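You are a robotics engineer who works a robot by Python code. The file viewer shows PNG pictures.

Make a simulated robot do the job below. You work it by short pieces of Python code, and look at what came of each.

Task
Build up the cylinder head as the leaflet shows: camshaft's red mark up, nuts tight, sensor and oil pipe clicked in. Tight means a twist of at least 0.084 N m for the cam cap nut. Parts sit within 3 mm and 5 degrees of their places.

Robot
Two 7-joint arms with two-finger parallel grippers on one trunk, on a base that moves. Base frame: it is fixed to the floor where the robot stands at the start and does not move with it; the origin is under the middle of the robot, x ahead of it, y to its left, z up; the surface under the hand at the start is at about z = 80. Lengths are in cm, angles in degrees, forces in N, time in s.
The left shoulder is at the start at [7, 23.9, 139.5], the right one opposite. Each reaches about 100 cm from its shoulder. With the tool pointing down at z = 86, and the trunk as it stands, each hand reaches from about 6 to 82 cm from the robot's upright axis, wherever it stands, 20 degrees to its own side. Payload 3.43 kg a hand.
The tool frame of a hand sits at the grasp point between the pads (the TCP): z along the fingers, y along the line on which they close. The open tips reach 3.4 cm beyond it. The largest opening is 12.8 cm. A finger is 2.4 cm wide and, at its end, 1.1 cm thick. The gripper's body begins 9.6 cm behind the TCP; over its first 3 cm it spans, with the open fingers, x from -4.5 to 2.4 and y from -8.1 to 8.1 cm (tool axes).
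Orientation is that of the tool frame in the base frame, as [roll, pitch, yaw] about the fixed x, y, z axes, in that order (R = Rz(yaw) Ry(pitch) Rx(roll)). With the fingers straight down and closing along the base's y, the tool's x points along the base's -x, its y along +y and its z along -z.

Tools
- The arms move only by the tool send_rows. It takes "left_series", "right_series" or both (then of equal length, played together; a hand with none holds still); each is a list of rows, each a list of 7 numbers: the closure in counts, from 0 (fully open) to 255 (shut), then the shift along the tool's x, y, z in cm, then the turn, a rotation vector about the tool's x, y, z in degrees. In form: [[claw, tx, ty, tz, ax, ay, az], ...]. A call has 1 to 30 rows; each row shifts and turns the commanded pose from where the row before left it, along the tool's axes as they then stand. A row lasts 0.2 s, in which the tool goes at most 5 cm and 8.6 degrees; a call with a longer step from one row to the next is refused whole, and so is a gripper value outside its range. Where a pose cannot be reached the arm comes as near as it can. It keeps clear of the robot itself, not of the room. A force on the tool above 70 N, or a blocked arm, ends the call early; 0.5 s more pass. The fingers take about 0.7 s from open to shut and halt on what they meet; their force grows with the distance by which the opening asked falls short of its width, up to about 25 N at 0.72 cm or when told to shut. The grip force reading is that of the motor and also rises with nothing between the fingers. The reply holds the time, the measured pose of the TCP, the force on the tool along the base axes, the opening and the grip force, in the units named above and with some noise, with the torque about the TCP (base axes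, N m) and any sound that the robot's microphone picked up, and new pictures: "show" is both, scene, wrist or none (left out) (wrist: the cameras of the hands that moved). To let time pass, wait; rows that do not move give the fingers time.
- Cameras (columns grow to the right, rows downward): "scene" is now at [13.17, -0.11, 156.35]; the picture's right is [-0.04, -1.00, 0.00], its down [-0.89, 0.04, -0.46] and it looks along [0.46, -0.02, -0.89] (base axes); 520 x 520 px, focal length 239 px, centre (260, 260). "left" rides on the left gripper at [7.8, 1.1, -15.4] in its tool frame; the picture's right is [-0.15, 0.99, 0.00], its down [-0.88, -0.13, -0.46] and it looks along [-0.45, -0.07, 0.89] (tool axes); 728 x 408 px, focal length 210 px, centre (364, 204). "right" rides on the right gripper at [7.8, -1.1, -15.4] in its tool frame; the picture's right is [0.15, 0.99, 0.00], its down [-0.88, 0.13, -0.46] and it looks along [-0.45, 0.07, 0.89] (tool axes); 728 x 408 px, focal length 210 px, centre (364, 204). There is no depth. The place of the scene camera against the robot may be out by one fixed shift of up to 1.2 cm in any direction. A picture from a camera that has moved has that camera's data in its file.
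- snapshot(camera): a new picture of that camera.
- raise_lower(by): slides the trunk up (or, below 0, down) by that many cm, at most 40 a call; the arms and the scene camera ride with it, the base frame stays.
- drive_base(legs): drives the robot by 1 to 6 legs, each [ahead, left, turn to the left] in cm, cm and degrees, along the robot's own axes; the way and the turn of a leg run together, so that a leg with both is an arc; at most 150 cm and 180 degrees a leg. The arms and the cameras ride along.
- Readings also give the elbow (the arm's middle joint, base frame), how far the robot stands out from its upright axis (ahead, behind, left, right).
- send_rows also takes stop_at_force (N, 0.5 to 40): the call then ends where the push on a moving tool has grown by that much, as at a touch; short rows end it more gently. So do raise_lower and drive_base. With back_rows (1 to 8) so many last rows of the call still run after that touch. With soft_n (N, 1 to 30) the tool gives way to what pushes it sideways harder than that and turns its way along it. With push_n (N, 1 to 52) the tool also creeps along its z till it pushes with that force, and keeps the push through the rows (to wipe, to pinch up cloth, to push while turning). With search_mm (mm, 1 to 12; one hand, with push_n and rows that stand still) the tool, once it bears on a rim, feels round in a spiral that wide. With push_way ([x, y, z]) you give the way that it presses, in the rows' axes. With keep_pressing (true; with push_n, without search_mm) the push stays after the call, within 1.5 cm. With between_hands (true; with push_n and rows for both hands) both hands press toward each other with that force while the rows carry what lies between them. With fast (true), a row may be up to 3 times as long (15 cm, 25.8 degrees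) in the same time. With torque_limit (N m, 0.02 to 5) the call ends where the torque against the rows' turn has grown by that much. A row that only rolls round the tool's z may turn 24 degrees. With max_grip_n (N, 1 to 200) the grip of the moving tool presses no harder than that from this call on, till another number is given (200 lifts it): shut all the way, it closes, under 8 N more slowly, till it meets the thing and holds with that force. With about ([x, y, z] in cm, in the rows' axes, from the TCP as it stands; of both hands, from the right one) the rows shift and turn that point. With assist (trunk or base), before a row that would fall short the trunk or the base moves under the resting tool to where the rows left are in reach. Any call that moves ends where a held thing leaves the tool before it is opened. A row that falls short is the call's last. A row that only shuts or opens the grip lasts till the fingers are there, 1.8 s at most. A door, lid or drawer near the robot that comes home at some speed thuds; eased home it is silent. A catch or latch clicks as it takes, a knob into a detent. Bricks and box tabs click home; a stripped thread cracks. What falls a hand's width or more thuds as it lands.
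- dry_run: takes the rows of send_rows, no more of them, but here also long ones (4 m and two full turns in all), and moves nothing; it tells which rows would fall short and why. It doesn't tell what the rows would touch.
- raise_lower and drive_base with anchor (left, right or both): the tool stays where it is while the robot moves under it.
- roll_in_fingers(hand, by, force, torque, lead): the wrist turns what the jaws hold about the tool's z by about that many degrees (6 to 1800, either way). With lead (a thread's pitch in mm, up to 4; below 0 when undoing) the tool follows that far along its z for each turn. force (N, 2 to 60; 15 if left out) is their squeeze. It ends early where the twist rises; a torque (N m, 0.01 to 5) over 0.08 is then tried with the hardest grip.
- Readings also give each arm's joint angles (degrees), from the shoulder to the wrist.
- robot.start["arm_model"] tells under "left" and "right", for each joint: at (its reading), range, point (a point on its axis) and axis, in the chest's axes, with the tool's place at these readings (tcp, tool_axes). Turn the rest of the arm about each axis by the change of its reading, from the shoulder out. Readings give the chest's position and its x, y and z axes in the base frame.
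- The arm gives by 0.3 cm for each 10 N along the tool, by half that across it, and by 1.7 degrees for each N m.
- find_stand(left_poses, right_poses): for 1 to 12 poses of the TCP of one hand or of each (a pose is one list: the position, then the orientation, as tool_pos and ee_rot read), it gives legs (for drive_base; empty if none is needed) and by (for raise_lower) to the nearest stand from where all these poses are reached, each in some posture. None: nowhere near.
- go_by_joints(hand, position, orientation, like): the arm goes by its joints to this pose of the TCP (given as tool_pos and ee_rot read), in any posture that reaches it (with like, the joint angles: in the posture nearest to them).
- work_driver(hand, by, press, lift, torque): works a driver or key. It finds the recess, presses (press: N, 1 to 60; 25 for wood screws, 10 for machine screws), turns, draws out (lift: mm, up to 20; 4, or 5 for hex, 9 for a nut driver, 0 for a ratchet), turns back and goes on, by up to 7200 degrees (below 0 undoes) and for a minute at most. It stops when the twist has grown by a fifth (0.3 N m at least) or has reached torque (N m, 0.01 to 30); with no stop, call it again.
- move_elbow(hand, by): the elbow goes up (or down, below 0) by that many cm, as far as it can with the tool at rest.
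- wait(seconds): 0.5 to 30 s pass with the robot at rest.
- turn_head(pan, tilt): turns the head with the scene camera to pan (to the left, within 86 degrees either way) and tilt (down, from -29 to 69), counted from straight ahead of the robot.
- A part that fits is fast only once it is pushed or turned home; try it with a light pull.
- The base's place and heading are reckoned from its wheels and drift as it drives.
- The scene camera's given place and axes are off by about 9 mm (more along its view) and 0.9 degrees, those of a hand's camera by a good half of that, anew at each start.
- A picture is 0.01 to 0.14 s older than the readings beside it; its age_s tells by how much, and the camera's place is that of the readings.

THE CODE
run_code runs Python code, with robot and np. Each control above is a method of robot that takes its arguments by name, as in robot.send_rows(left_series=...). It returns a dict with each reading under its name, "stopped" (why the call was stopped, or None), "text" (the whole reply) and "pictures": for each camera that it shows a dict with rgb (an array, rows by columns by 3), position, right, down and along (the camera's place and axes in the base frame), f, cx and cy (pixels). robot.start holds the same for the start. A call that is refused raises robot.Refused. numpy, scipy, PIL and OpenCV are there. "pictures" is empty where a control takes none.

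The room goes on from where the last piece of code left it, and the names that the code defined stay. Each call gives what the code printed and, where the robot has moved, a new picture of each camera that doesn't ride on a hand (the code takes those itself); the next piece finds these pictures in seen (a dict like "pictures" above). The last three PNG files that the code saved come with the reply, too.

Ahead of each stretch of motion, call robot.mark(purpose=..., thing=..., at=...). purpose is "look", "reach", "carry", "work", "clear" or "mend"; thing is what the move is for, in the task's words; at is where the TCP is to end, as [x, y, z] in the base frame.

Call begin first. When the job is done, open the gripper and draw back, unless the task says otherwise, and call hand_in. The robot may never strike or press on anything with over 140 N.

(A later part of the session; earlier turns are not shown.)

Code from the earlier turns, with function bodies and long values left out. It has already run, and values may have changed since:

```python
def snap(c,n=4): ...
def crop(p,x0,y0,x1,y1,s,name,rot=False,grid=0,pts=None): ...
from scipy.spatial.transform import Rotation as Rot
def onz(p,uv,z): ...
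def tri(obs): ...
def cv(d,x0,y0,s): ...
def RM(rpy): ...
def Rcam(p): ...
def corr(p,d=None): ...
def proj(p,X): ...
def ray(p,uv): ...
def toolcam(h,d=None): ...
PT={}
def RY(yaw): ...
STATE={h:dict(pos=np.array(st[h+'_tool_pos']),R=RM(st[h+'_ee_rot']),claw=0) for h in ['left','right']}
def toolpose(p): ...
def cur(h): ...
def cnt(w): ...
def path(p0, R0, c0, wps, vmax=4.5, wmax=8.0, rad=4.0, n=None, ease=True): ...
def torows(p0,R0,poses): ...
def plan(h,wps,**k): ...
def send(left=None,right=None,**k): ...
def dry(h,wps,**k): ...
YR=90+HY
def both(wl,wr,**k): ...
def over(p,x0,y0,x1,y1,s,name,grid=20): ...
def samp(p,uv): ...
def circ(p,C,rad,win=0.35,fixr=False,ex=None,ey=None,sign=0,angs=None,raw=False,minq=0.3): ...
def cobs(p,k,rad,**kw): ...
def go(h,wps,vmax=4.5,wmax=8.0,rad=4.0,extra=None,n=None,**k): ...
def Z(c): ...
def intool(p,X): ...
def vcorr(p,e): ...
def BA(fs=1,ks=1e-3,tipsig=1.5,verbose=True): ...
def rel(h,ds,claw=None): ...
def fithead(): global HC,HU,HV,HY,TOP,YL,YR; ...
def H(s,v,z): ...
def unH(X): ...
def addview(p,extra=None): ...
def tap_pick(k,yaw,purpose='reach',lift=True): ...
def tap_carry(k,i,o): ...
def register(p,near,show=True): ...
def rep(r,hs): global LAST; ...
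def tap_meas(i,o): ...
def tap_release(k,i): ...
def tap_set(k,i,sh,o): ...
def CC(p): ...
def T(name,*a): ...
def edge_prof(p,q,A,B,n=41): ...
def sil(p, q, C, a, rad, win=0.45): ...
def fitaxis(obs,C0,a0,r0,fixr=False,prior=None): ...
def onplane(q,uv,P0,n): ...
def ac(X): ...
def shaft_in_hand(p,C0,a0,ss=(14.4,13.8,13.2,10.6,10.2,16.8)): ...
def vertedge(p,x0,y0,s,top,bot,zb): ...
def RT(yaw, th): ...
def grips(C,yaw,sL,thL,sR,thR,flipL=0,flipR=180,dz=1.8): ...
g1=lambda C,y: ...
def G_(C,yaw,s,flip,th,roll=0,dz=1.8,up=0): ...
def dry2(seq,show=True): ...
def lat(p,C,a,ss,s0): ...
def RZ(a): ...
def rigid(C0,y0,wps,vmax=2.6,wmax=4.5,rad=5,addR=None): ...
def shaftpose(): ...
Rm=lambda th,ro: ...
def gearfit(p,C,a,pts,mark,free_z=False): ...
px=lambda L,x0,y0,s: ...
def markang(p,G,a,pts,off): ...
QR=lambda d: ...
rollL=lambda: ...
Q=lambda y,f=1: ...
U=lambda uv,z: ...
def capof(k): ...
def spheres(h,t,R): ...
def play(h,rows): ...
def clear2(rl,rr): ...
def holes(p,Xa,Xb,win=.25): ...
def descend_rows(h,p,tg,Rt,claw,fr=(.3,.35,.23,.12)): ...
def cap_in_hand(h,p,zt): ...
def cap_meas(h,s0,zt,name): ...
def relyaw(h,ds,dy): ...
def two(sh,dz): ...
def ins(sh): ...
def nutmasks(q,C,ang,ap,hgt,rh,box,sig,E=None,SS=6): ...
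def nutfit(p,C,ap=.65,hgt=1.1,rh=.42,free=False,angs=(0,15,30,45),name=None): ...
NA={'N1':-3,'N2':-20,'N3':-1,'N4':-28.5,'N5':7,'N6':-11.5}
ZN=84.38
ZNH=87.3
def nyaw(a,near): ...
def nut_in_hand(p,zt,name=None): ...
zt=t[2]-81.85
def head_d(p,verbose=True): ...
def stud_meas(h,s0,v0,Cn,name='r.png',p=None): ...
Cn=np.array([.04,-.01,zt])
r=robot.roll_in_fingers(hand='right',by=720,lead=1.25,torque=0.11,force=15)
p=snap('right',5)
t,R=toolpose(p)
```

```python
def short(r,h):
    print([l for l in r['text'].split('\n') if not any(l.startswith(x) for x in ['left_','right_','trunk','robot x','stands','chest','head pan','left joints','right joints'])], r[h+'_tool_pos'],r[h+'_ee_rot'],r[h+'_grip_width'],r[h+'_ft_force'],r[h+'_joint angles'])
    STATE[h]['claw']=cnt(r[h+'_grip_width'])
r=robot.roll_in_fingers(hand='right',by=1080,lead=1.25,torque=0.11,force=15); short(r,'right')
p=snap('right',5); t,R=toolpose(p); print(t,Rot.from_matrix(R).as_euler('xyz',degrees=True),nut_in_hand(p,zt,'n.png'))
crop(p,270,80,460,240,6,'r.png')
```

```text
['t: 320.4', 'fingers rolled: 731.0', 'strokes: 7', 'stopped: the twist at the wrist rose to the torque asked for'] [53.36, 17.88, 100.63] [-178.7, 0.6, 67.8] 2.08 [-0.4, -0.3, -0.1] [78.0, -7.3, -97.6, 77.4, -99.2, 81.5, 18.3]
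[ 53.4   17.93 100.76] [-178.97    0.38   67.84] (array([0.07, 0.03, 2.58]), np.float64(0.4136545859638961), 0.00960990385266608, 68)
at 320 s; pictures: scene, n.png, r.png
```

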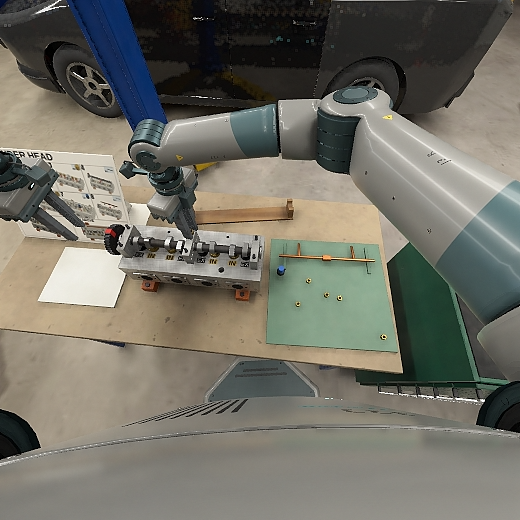

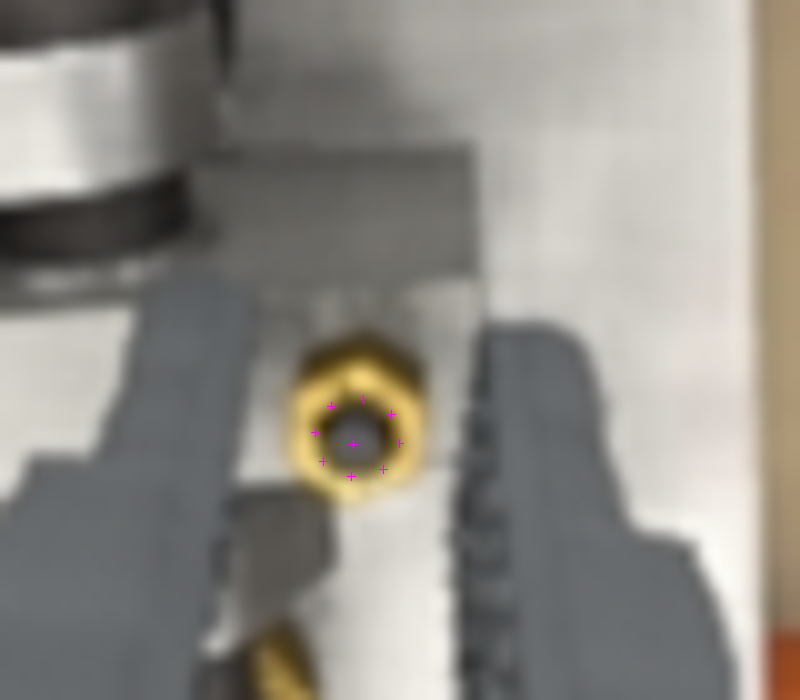

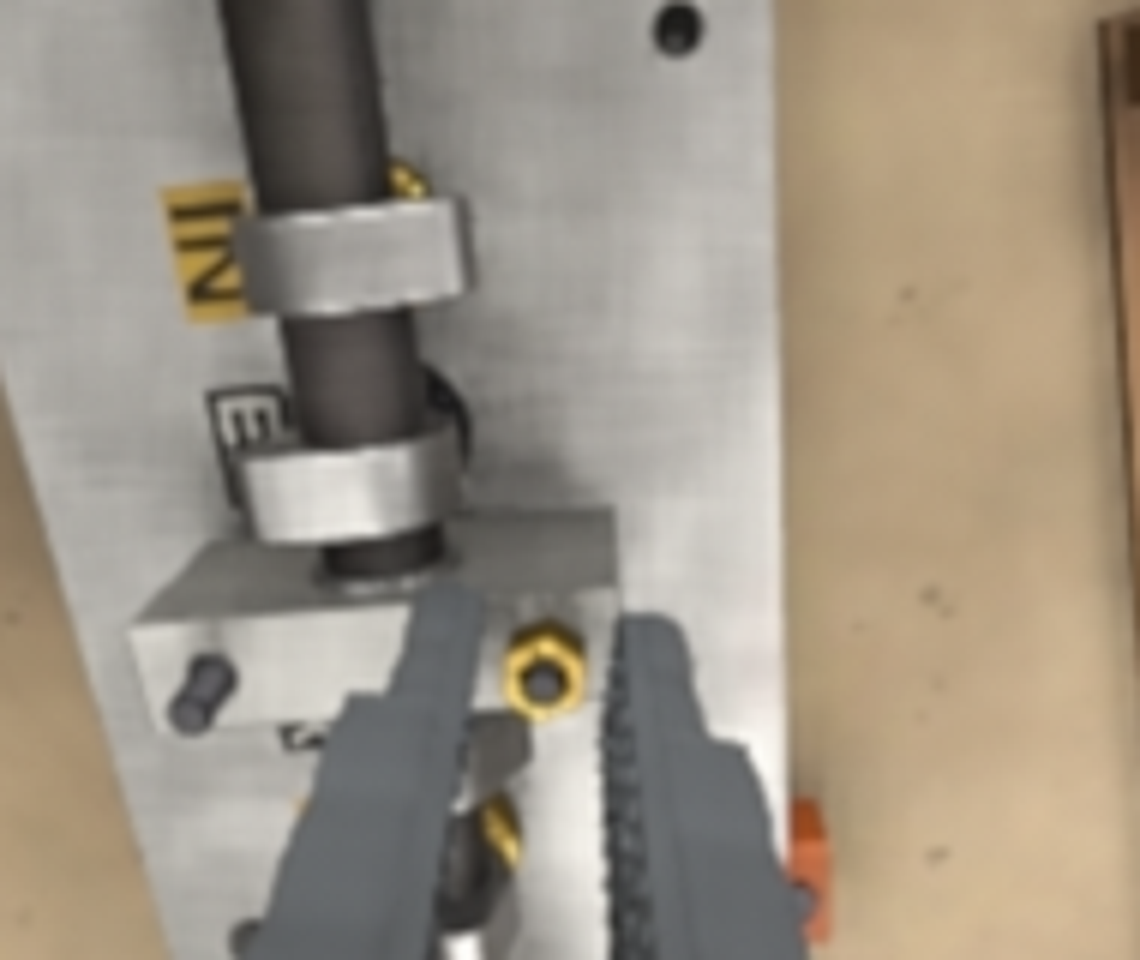

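```python
def to_nut(h,k,y,via,extra_other=None):
    t,R=cur(h); N=PT[k]
    robot.mark(purpose='reach',thing='cam cap nut',at=[float(N[0]),float(N[1]),ZN])
    rows=plan(h,[(np.r_[t[:2],104.6],None,cnt(2.6))]+[(np.array(v,float),RY(y),cnt(3.4)) for v in via]+[((N[0],N[1],ZNH),RY(y),cnt(3.4))],rad=3.5)
    tx=robot.dry_run(**{h+'_series':rows})['text']; print(tx,len(rows)); assert 'every row' in tx
    send(**{h:rows})
    p=snap(h,5); o=nutfit(p,N,angs=(NA[k]-10,NA[k]+10),ap=.635,name='n.png'); print(o); return p,o
def grip_nut(h,p,o,y):
    N=o[0]; y=nyaw(o[1],y)
    send(**{h:descend_rows(h,p,[N[0],N[1],ZN],RY(y),cnt(2.3))})
    p=snap(h,5); t,R=toolpose(p); C=nut_in_hand(p,t[2]-81.85,'n.png'); print(C)
    assert np.abs(C[0][:2]).max()<.4 and C[3]>50
    r=send(**{h:[[255,float(C[0][0])*.9,float(C[0][1])*.8,float(t[2]-ZN)*.7,0,0,0],[255,0,0,0,0,0,0]]},max_grip_n=200)
    p=snap(h,5); t,R=toolpose(p); C=nut_in_hand(p,t[2]-81.85,'n.png'); print(C)
    assert 1.1<r[h+'_grip_width']<1.35
    return C[0]
p,o=to_nut('right','N4',61.5,[(48,-5,104),(PT['N4'][0]+1,PT['N4'][1]+1.5,94)])
crop(p,230,60,500,260,4,'r.png')
```

```text
every row is in reach 14
right t 323.7 pos [ 38.49 -21.49  87.34] rpy [179.99   0.1   61.23] F [0.1, 0.0, 0.1]  T [0.01, 0.03, -0.01] w 3.49 gf 0.0
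(array([ 38.75, -21.71,  81.84]), np.float64(28.81186274511134), np.float64(8.8), array([], dtype=float64), np.float64(22.8))
at 324 s; pictures: scene, n.png, r.png
```

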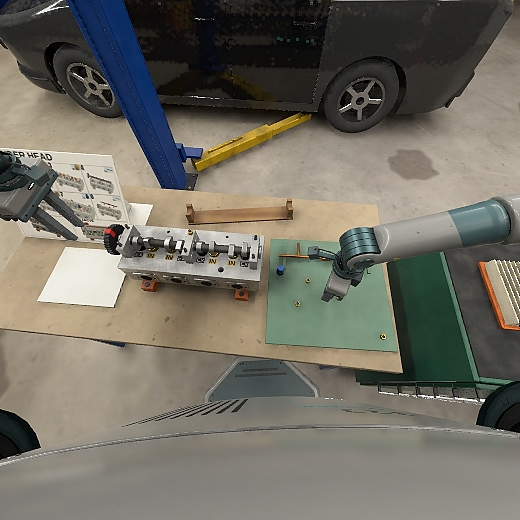

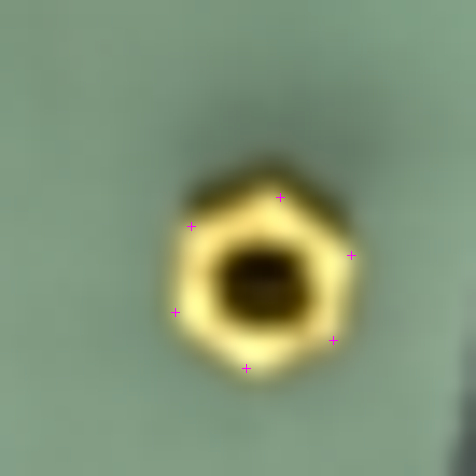

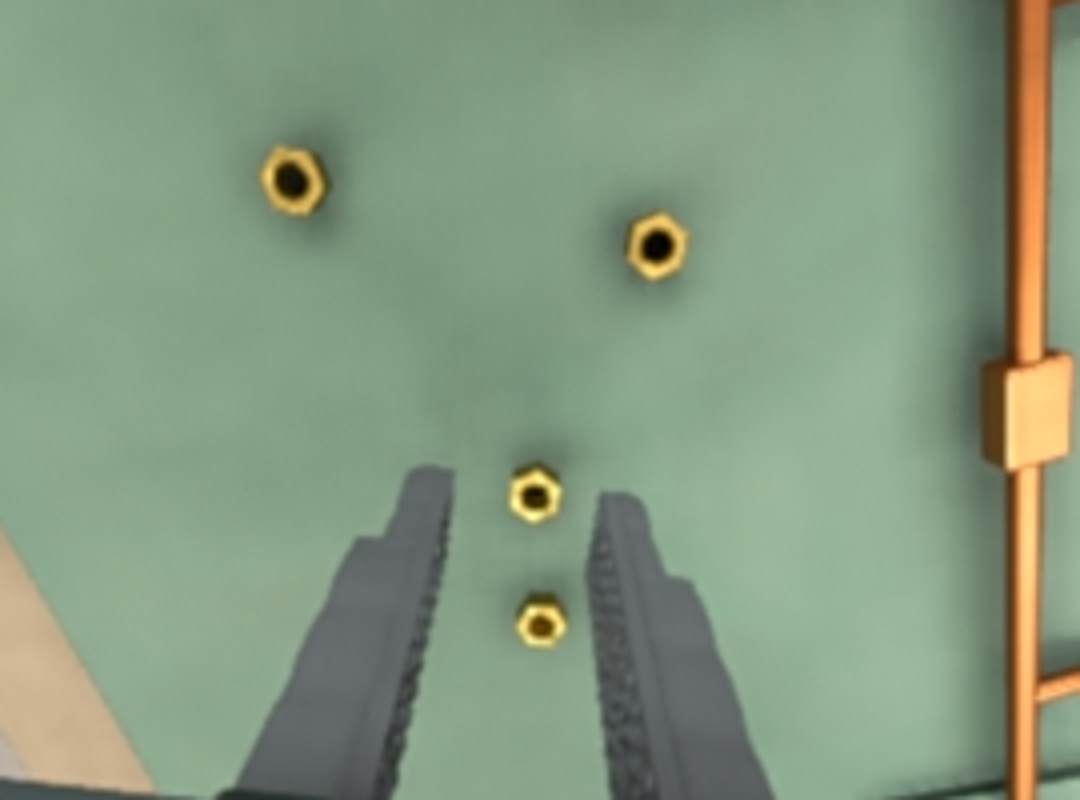

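```python
RN4=p
def carry_nut(h,Cn,s0,v0,via,yaw):
    t,R=cur(h); S=H(s0,v0,98.56); Rt=RY(yaw); tg=S-Rt@(Cn+[0,0,1.1])+[0,0,.7]
    robot.mark(purpose='carry',thing='cam cap nut',at=[float(x) for x in tg-[0,0,1.7]])
    d=np.r_[np.array(via[-1][:2])-S[:2],0]; d=d/np.linalg.norm(d)*2
    rows=plan(h,[(t+[0,0,7],None,None)]+[(np.array(v,float),Rt,None) for v in via]+[(S+d+[0,0,6],Rt,None),(tg,Rt,None)],rad=4)
    tx=robot.dry_run(**{h+'_series':rows})['text']; print(tx,len(rows)); assert 'every row' in tx
    send(**{h:rows})
    return stud_meas(h,s0,v0,Cn)
Cn=grip_nut('right',p,o,61.5)
sh,p=carry_nut('right',Cn,0,-2.9,[(43,-7,104.6)],YR)
```

```text
right t 325.0 pos [ 38.85 -21.76  84.39] rpy [-179.86    0.23   59.33] F [-0.4, 0.2, -0.5]  T [-0.02, 0.0, -0.03] w 2.25 gf 0.0
(array([ 0.03, -0.14,  2.54]), np.float64(0.3862678938579927), 0.018090392378767306, 72)
right t 326.3 pos [ 38.72 -21.7   84.22] rpy [179.82  -0.    59.41] F [-0.6, 0.0, 1.0]  T [-0.04, 0.02, 0.02] w 1.2 gf 24.9
(array([ 0.17, -0.01,  2.37]), np.float64(0.38076891259246576), 0.012807288530811006, 72)
every row is in reach 14
right t 329.6 pos [ 47.85  18.78 102.94] rpy [-179.9    -0.4    80.96] F [0.3, 0.3, 0.4]  T [0.0, 0.0, 0.02] w 1.2 gf 25.3
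   PL [-0.07 -0.01] 0.39 72 True
   PR [-0.06  0.01] 0.36 55 False
   SH [-0.01  0.04] 0.63 41 False
shift [-0.32 -0.1  -0.91] n 1 tool [-0.16 -0.3   0.91]
at 330 s; pictures: scene, n.png, r.png
```

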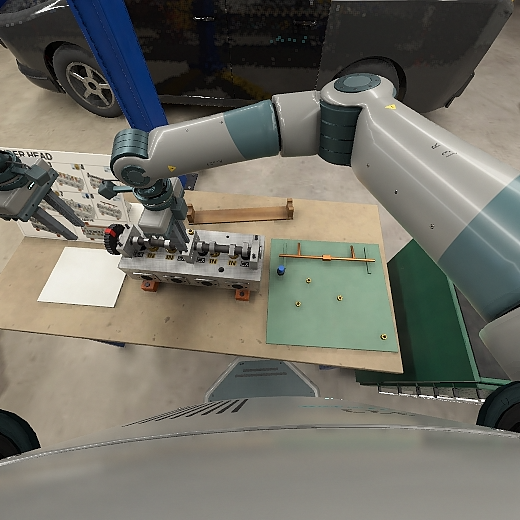

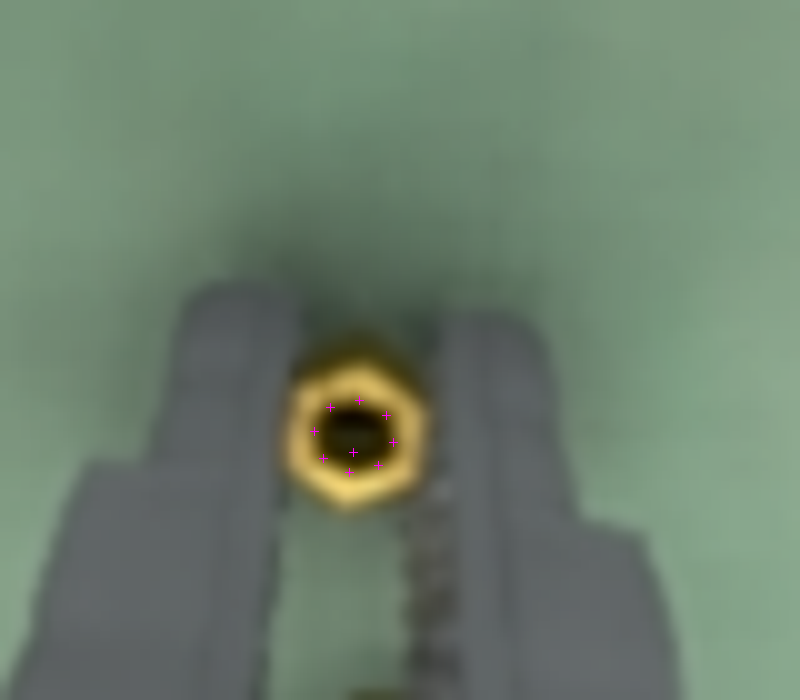

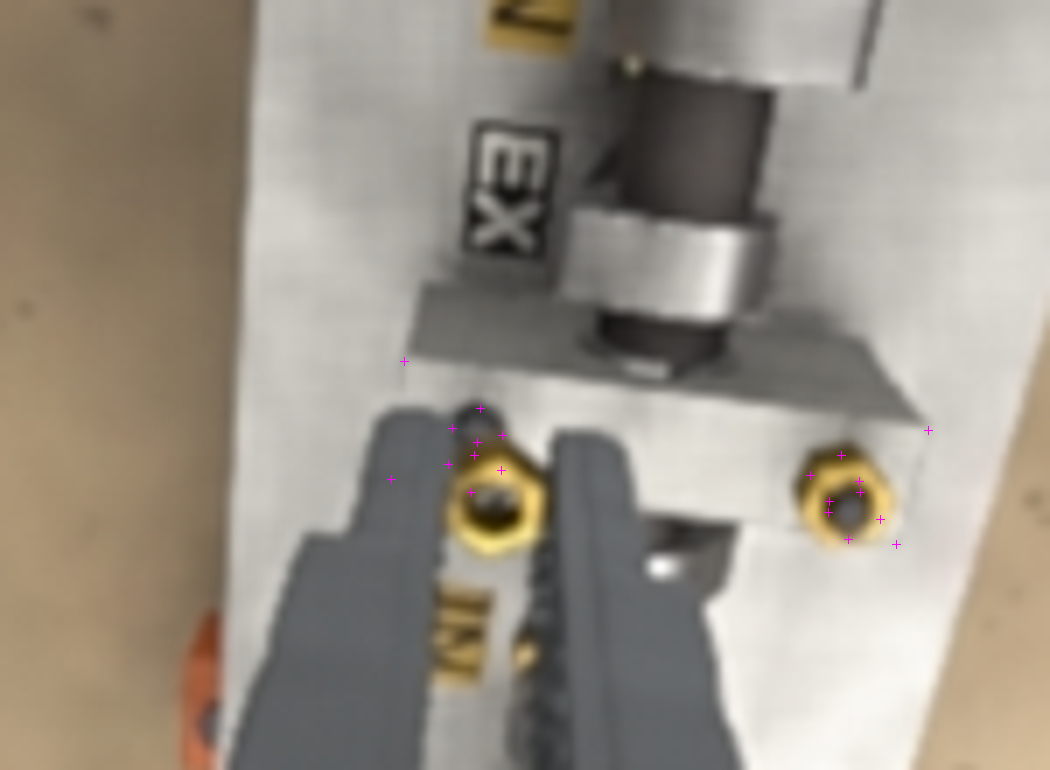

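```python
def nut_fit_hand(p,zt,name='n.png'):
    # outer outline of the top face and lower silhouette, in the tool frame
    q=toolcam(p['cam']); C=circ({**p,**q},[0.1,0,zt],.40,sign=1,win=.25,raw=True)
    A=np.radians(np.arange(0,360,60)); V=np.stack([np.cos(A),np.sin(A),0*A],1)*.74
    crop(p,340,170,385,215,20,name,pts=list(proj(q,C[0]+V))+list(proj(q,C[0]+V+[0,0,1.1])[[0,1,5]])+[proj(q,C[0])])
    return C
print(nut_fit_hand(p,2.5))
```

```text
(array([ 0.24, -0.02,  2.5 ]), np.float64(0.4120045629747296), 0.017263545259165763, 63)
at 330 s; pictures: n.png
```

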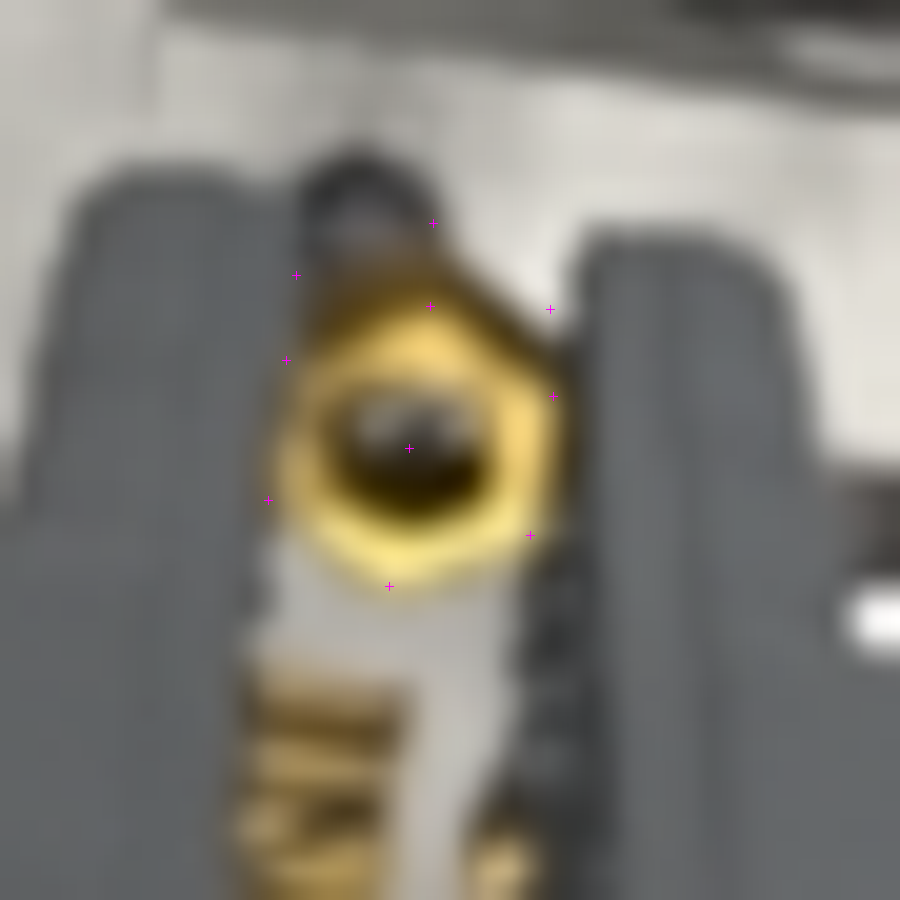

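```python
Cn=np.array([.18,-.015,2.63])
sh,p=stud_meas('right',0,-2.9,Cn,p=p)
r=send(right=rel('right',two(sh+[0,.04,0],-.35)))
sh,p=stud_meas('right',0,-2.9,Cn); print(nut_fit_hand(p,2.63))
```

```text
PL [-0.07 -0.01] 0.39 72 True
   PR [-0.06  0.01] 0.36 55 False
   SH [-0.01  0.04] 0.63 41 False
shift [-0.32 -0.12 -0.66] n 1 tool [-0.17 -0.29  0.65]
right t 330.4 pos [ 47.68  18.73 102.45] rpy [-179.96   -0.36   80.96] F [0.6, -0.3, -0.4]  T [0.02, -0.03, -0.03] w 1.2 gf 25.0
   PL [-0.09  0.  ] 0.39 72 True
   PR [-0.05  0.12] 0.35 61 False
   SH [ 0.   -0.04] 0.67 29 False
shift [-0.18 -0.05 -0.16] n 1 tool [-0.08 -0.17  0.16]
(array([ 0.17, -0.03,  2.63]), np.float64(0.39303442704178493), 0.01423410108710621, 62)
at 330 s; pictures: scene, r.png, n.png
```

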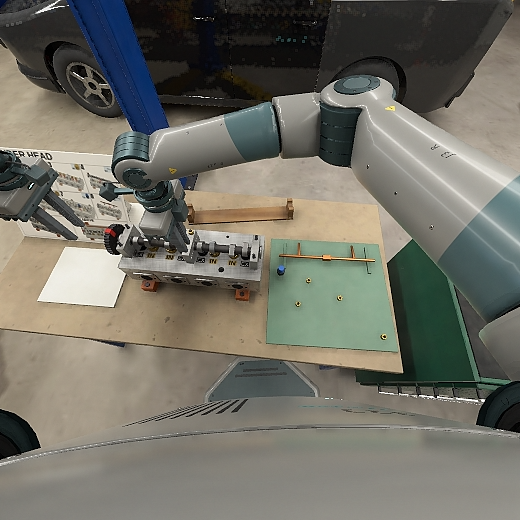

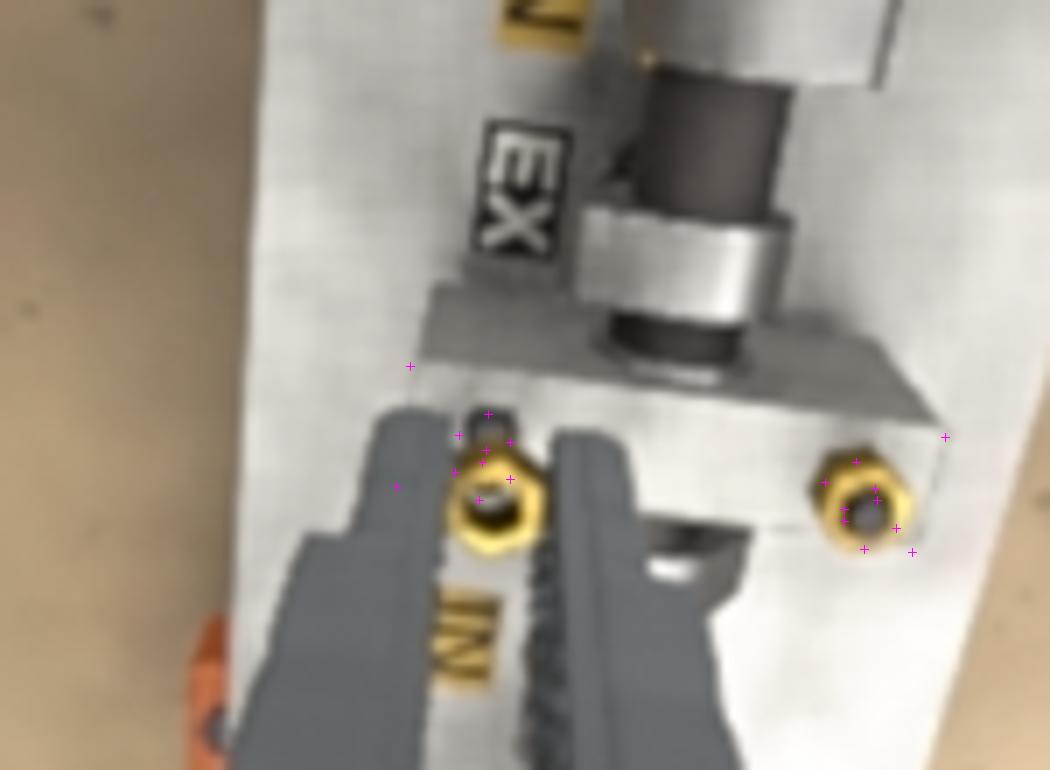

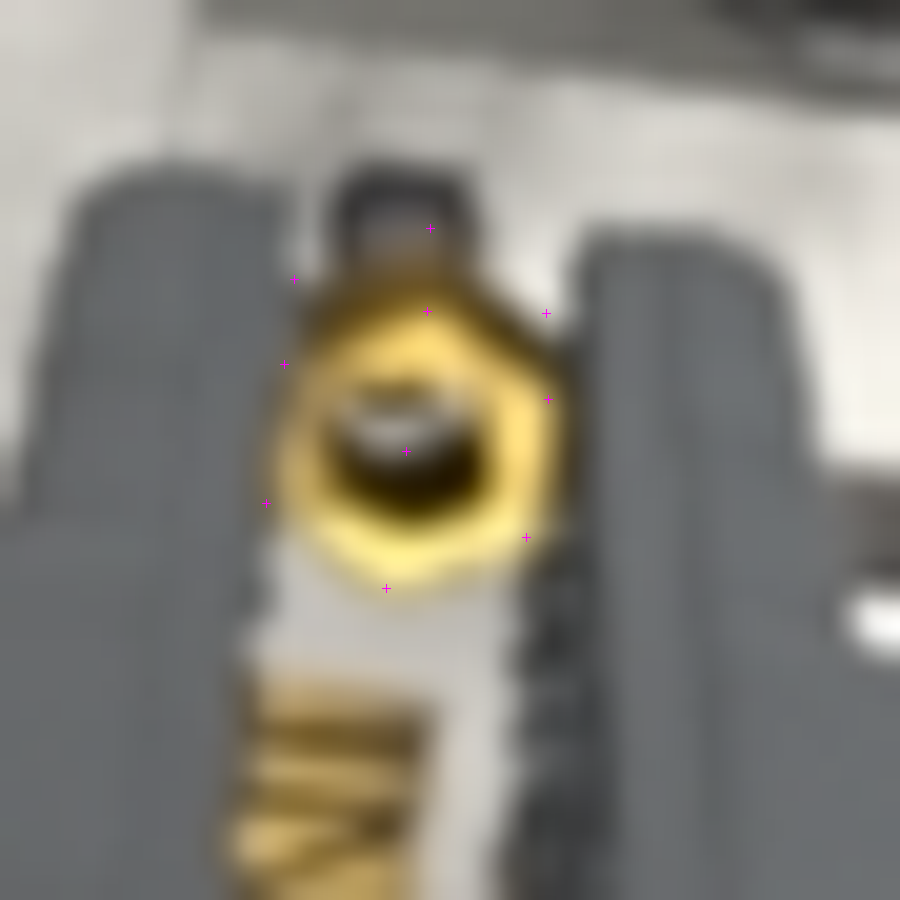

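```python
def insert_nut(h,tx,ty,gap):
    c=255; n=int(round((gap+.7)/.22))
    rows=[[c,tx,ty,0.03,0,0,0]]+[[c,0,0,(gap+.7)/n,0,0,0]]*n+[[c,0,0,.1,0,0,0]]*8
    r=send(**{h:rows},stop_at_force=4)
    p=snap(h,5); t,R=toolpose(p); print('z',t[2]); C=nut_fit_hand(p,t[2]-98.66); print(C); return p,C
p,C=insert_nut('right',0,-.09,.2)
```

```text
right t 333.3 pos [ 47.71  18.59 101.18] rpy [-179.96   -0.31   80.91] F [-0.8, -0.8, -0.2]  T [-0.04, -0.02, 0.03] w 1.2 gf 24.9
  stopped: stopped in row 12 (right hand): the force on the tool changed by as much as was asked; the commanded pose now lies on the row's line, as far along as the tool got ["stopped in row 12 (right hand): the force on the tool changed by as much as was asked; the commanded pose now lies on the row's line, as far along as the tool got"]
z 101.17705494495357
(array([ 0.23, -0.01,  2.52]), np.float64(0.40546278111560946), 0.012077780947372718, 72)
at 333 s; pictures: scene, n.png
```

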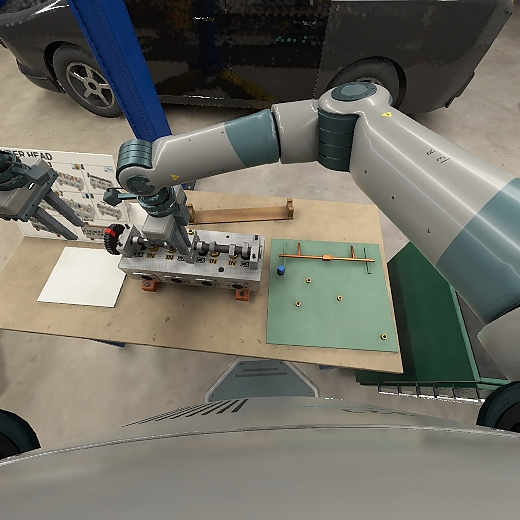

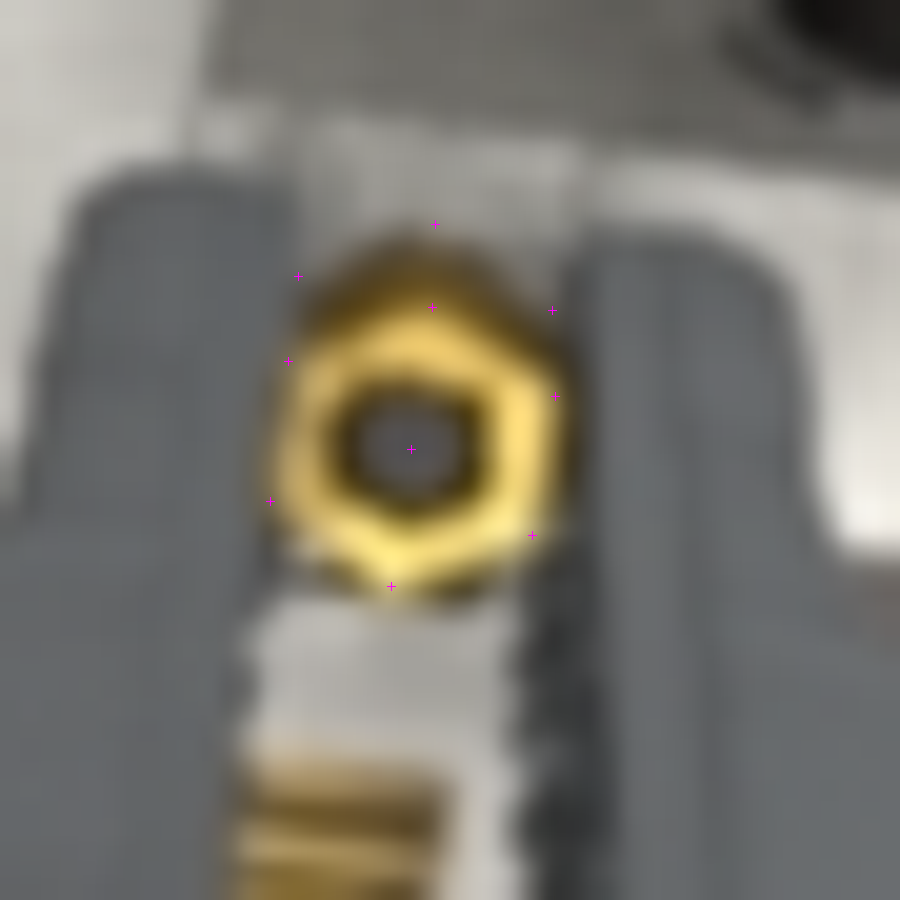

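```python
def screw(h,C,s0,v0,by=1680,tq=.12):
    robot.mark(purpose='work',thing='cam cap nut',at=[float(x) for x in H(s0,v0,100.7)])
    if abs(C[0][0])>.13:
        send(**{h:[[cnt(2.1),0,0,0,0,0,0],[cnt(2.1),float(C[0][0])-.04,0,0,0,0,0]]})
    r=robot.roll_in_fingers(hand=h,by=by,lead=1.25,torque=tq,force=15); short(r,h)
    p=snap(h,5); t,R=toolpose(p); print(t,nut_fit_hand(p,t[2]-98.16)); crop(p,270,80,460,240,6,'r.png'); return p
p=screw('right',C,0,-2.9)
```

```text
right t 334.8 pos [ 47.59  18.87 101.27] rpy [-179.87   -0.23   80.99] F [0.0, -0.7, 0.1]  T [0.03, 0.01, -0.02] w 2.13 gf 0.0
['t: 399.4', 'fingers rolled: 1230.0', 'strokes: 8'] [47.54, 18.95, 100.83] [-179.3, 0.6, -68.7] 2.14 [0.5, 0.7, 0.3] [68.8, -6.8, -88.5, 88.2, -111.8, 92.3, 162.7]
[ 47.65  18.87 100.81] (array([-0.01,  0.  ,  2.65]), np.float64(0.41960534884428513), 0.011112226385117802, 72)
at 399 s; pictures: scene, n.png, r.png
```

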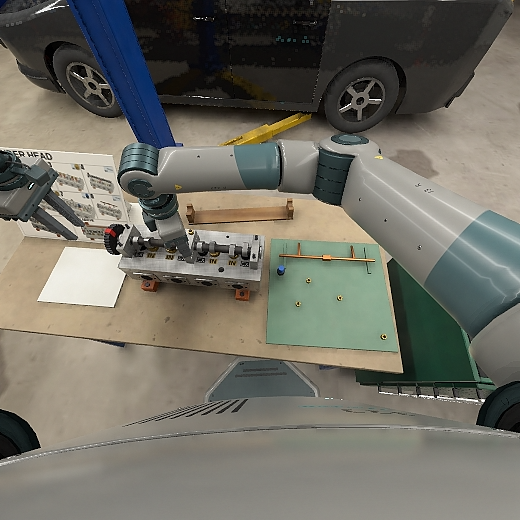

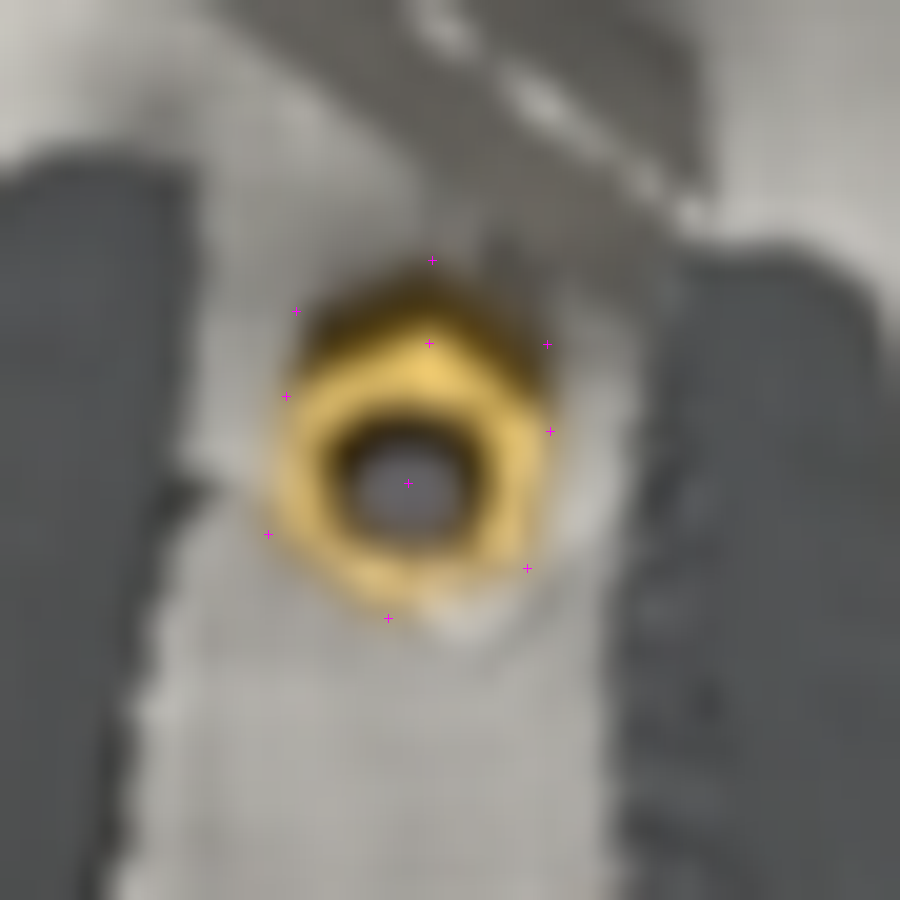

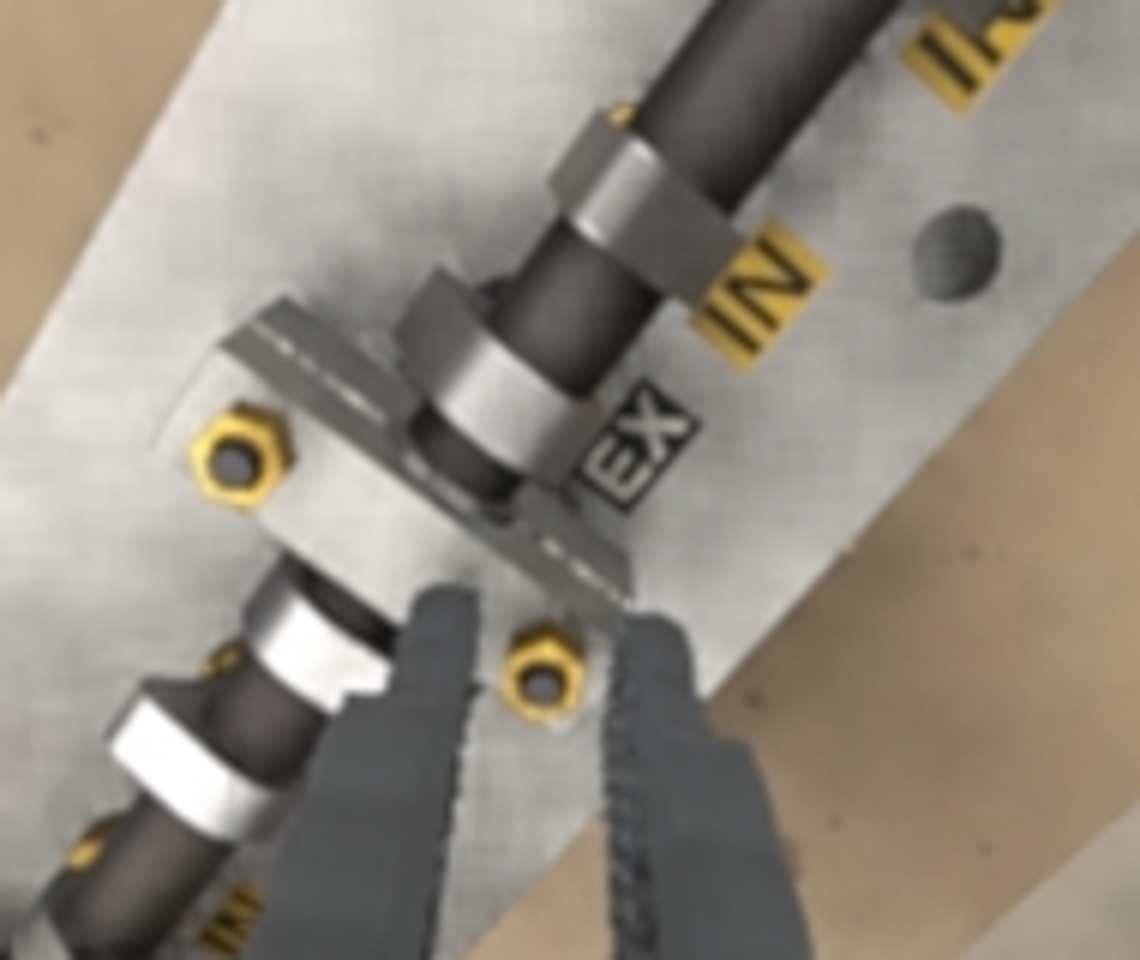

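```python
r=robot.roll_in_fingers(hand='right',by=480,lead=1.25,torque=.12,force=15); short(r,'right')
p=snap('right',5); t,R=toolpose(p); print(t,nut_fit_hand(p,t[2]-98.16)); crop(p,270,80,460,240,6,'r.png')
```

```text
['t: 434.8', 'fingers rolled: 202.0', 'strokes: 5', 'stopped: the twist at the wrist rose to the torque asked for'] [47.63, 18.77, 100.7] [179.9, -0.3, 60.4] 2.13 [0.5, 0.1, -0.4] [77.8, -7.8, -99.2, 87.4, -102.2, 81.8, 36.7]
[ 47.57  18.79 100.71] (array([-0.01, -0.  ,  2.55]), np.float64(0.4218400050798048), 0.010798976239945135, 72)
at 435 s; pictures: scene, n.png, r.png
```

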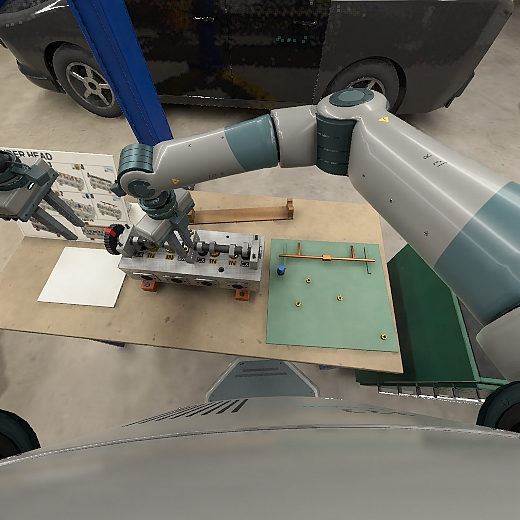

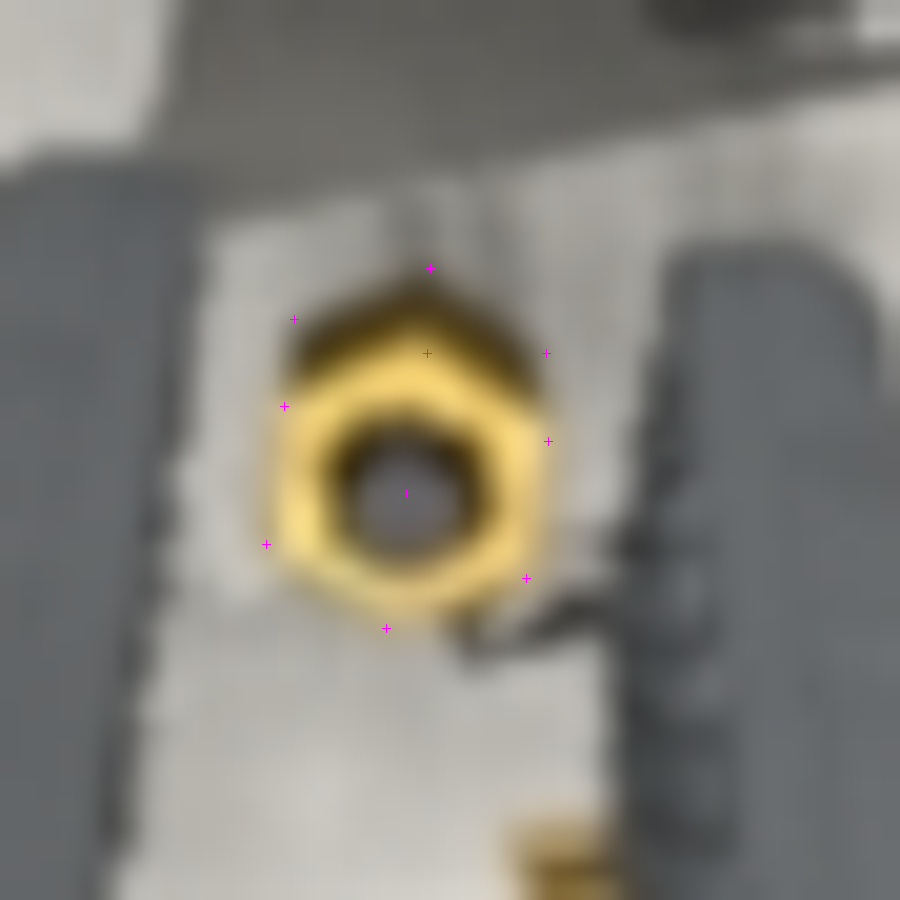

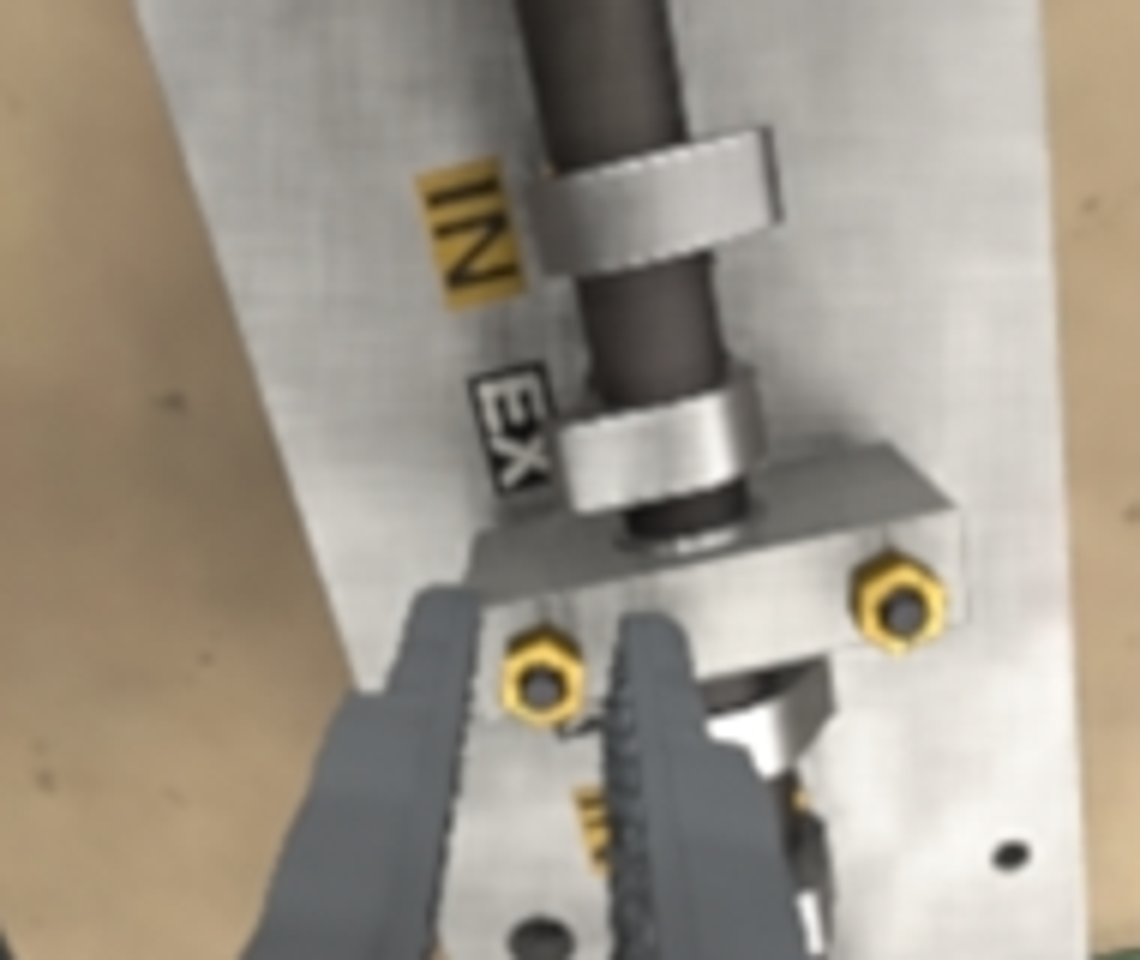

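```python
p,o=to_nut('right','N5',97,[(43,-5,104),(PT['N5'][0]+1,PT['N5'][1]+1.5,94)])
RN5=p
crop(p,230,60,500,260,4,'r.png')
```

```text
every row is in reach 14
right t 438.5 pos [ 37.15 -25.49  87.02] rpy [179.88  -0.19  96.84] F [0.8, 0.0, -0.6]  T [-0.02, -0.04, -0.03] w 3.43 gf 0.1
(array([ 37.42, -25.52,  81.85]), np.float64(3.771952475086607), np.float64(9.1), array([], dtype=float64), np.float64(22.6))
at 439 s; pictures: scene, n.png, r.png
```

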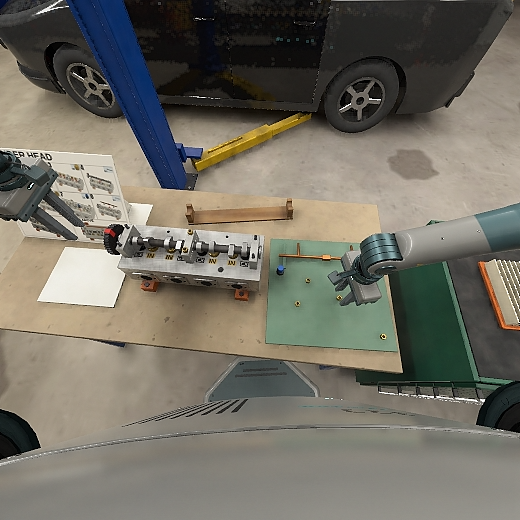

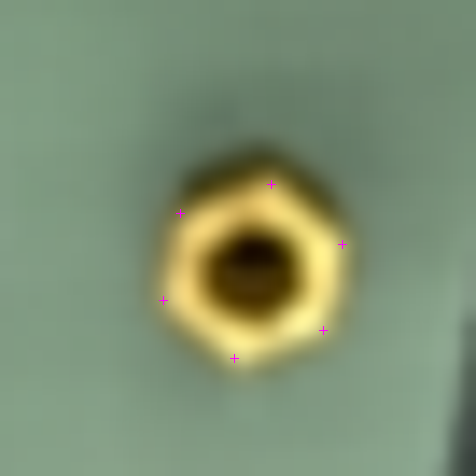

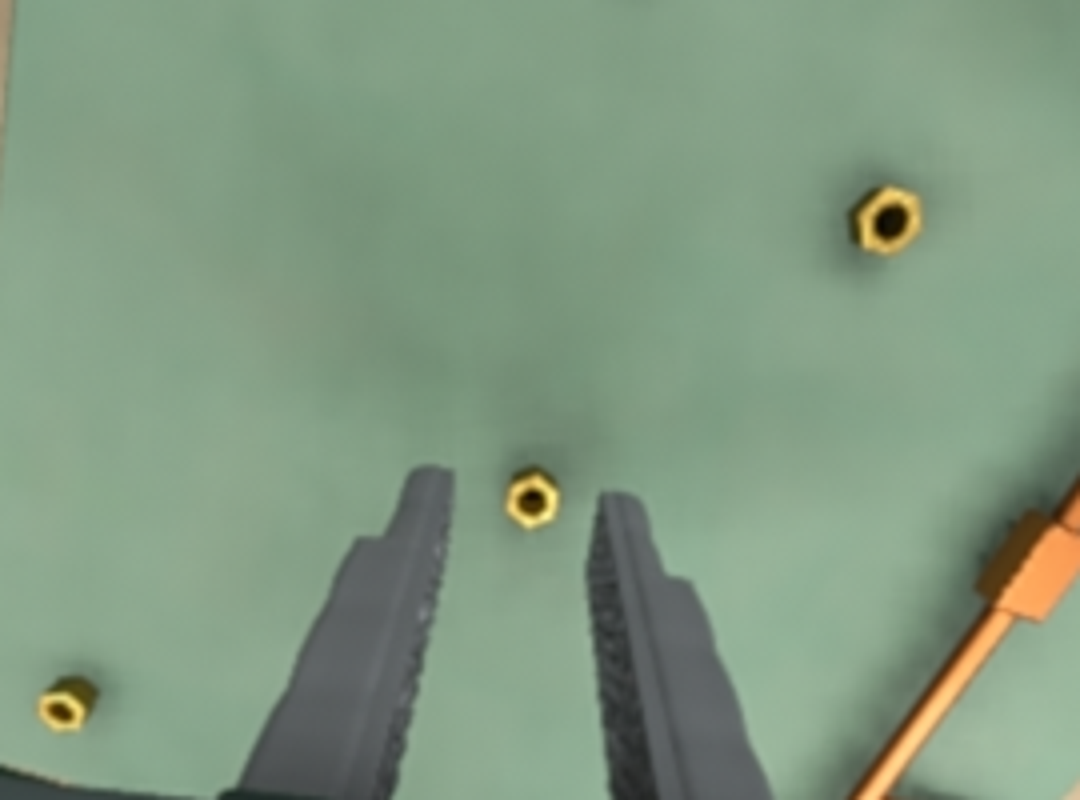

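```python
def grip_nut(h,p,o,y,ky=.5):
    t,R=toolpose(p); N=o[0].copy(); y=nyaw(o[1],y); N=N-(1-ky)*R[:,1]*((N-t)[:2]@R[:2,1])
    send(**{h:descend_rows(h,p,[N[0],N[1],ZN],RY(y),cnt(2.3))})
    p=snap(h,5); t,R=toolpose(p); zt=(t[2]+ZN)/2-81.85; C=nut_in_hand(p,zt,'n.png'); print(C)
    assert np.abs(C[0][:2]).max()<.4 and C[3]>50
    r=send(**{h:[[255,float(C[0][0])+.03,float(C[0][1])*.8,0,0,0,0],[255,0,0,0,0,0,0]]},max_grip_n=200)
    p=snap(h,5); t,R=toolpose(p); C=nut_in_hand(p,zt,'n.png'); print(C)
    assert 1.1<r[h+'_grip_width']<1.35
    return C[0]
def carry_nut(h,Cn,s0,v0,via,yaw,up=7):
    t,R=cur(h); S=H(s0,v0,98.56); Rt=RY(yaw); tg=S-Rt@(Cn+[0,0,1.1])+[0,0,.75]
    robot.mark(purpose='carry',thing='cam cap nut',at=[float(x) for x in tg-[0,0,1.75]])
    d=np.r_[np.array(via[-1][:2])-S[:2],0]; d=d/np.linalg.norm(d)*2
    rows=plan(h,[(t+[0,0,up],None,None)]+[(np.array(v,float),Rt,None) for v in via]+[(S+d+[0,0,6],Rt,None),(tg,Rt,None)],rad=4)
    tx=robot.dry_run(**{h+'_series':rows})['text']; print(tx,len(rows)); assert 'every row' in tx
    send(**{h:rows})
    p=snap(h,5); C=nut_fit_hand(p,Cn[2]); print(C)
    return (C[0],)+stud_meas(h,s0,v0,C[0],p=p)
Cn=grip_nut('right',p,o,97)
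Cn,sh,p=carry_nut('right',Cn,-18.4,2.9,[(47.5,-7.5,103.5)],94)
```

```text
right t 439.7 pos [ 37.42 -25.47  84.43] rpy [179.98  -0.19  93.99] F [-0.3, -0.5, 0.2]  T [0.03, -0.01, -0.03] w 2.34 gf 0.1
(array([-0.05,  0.06,  2.56]), np.float64(0.3911626307924665), 0.012352838535141991, 72)
right t 440.9 pos [ 37.4  -25.49  84.52] rpy [179.99  -0.18  94.  ] F [0.4, -0.1, 0.3]  T [0.0, 0.01, -0.04] w 1.22 gf 25.2
(array([-0.11, -0.01,  2.56]), np.float64(0.3862740062424055), 0.004561401251273911, 72)
every row is in reach 10
right t 443.4 pos [ 50.88   0.03 102.94] rpy [179.82   0.1   93.89] F [-0.1, 0.4, 0.0]  T [-0.02, -0.02, 0.0] w 1.22 gf 24.6
(array([-0.11, -0.01,  2.56]), np.float64(0.38550068507706686), 0.011207978676977176, 58)
   PR [0.04 0.02] 0.39 72 True
   SH [0.06 0.  ] 0.83 72 True
shift [-0.24 -0.07 -0.72] n 2 tool [-0.06 -0.25  0.72]
at 443 s; pictures: scene, n.png, r.png
```

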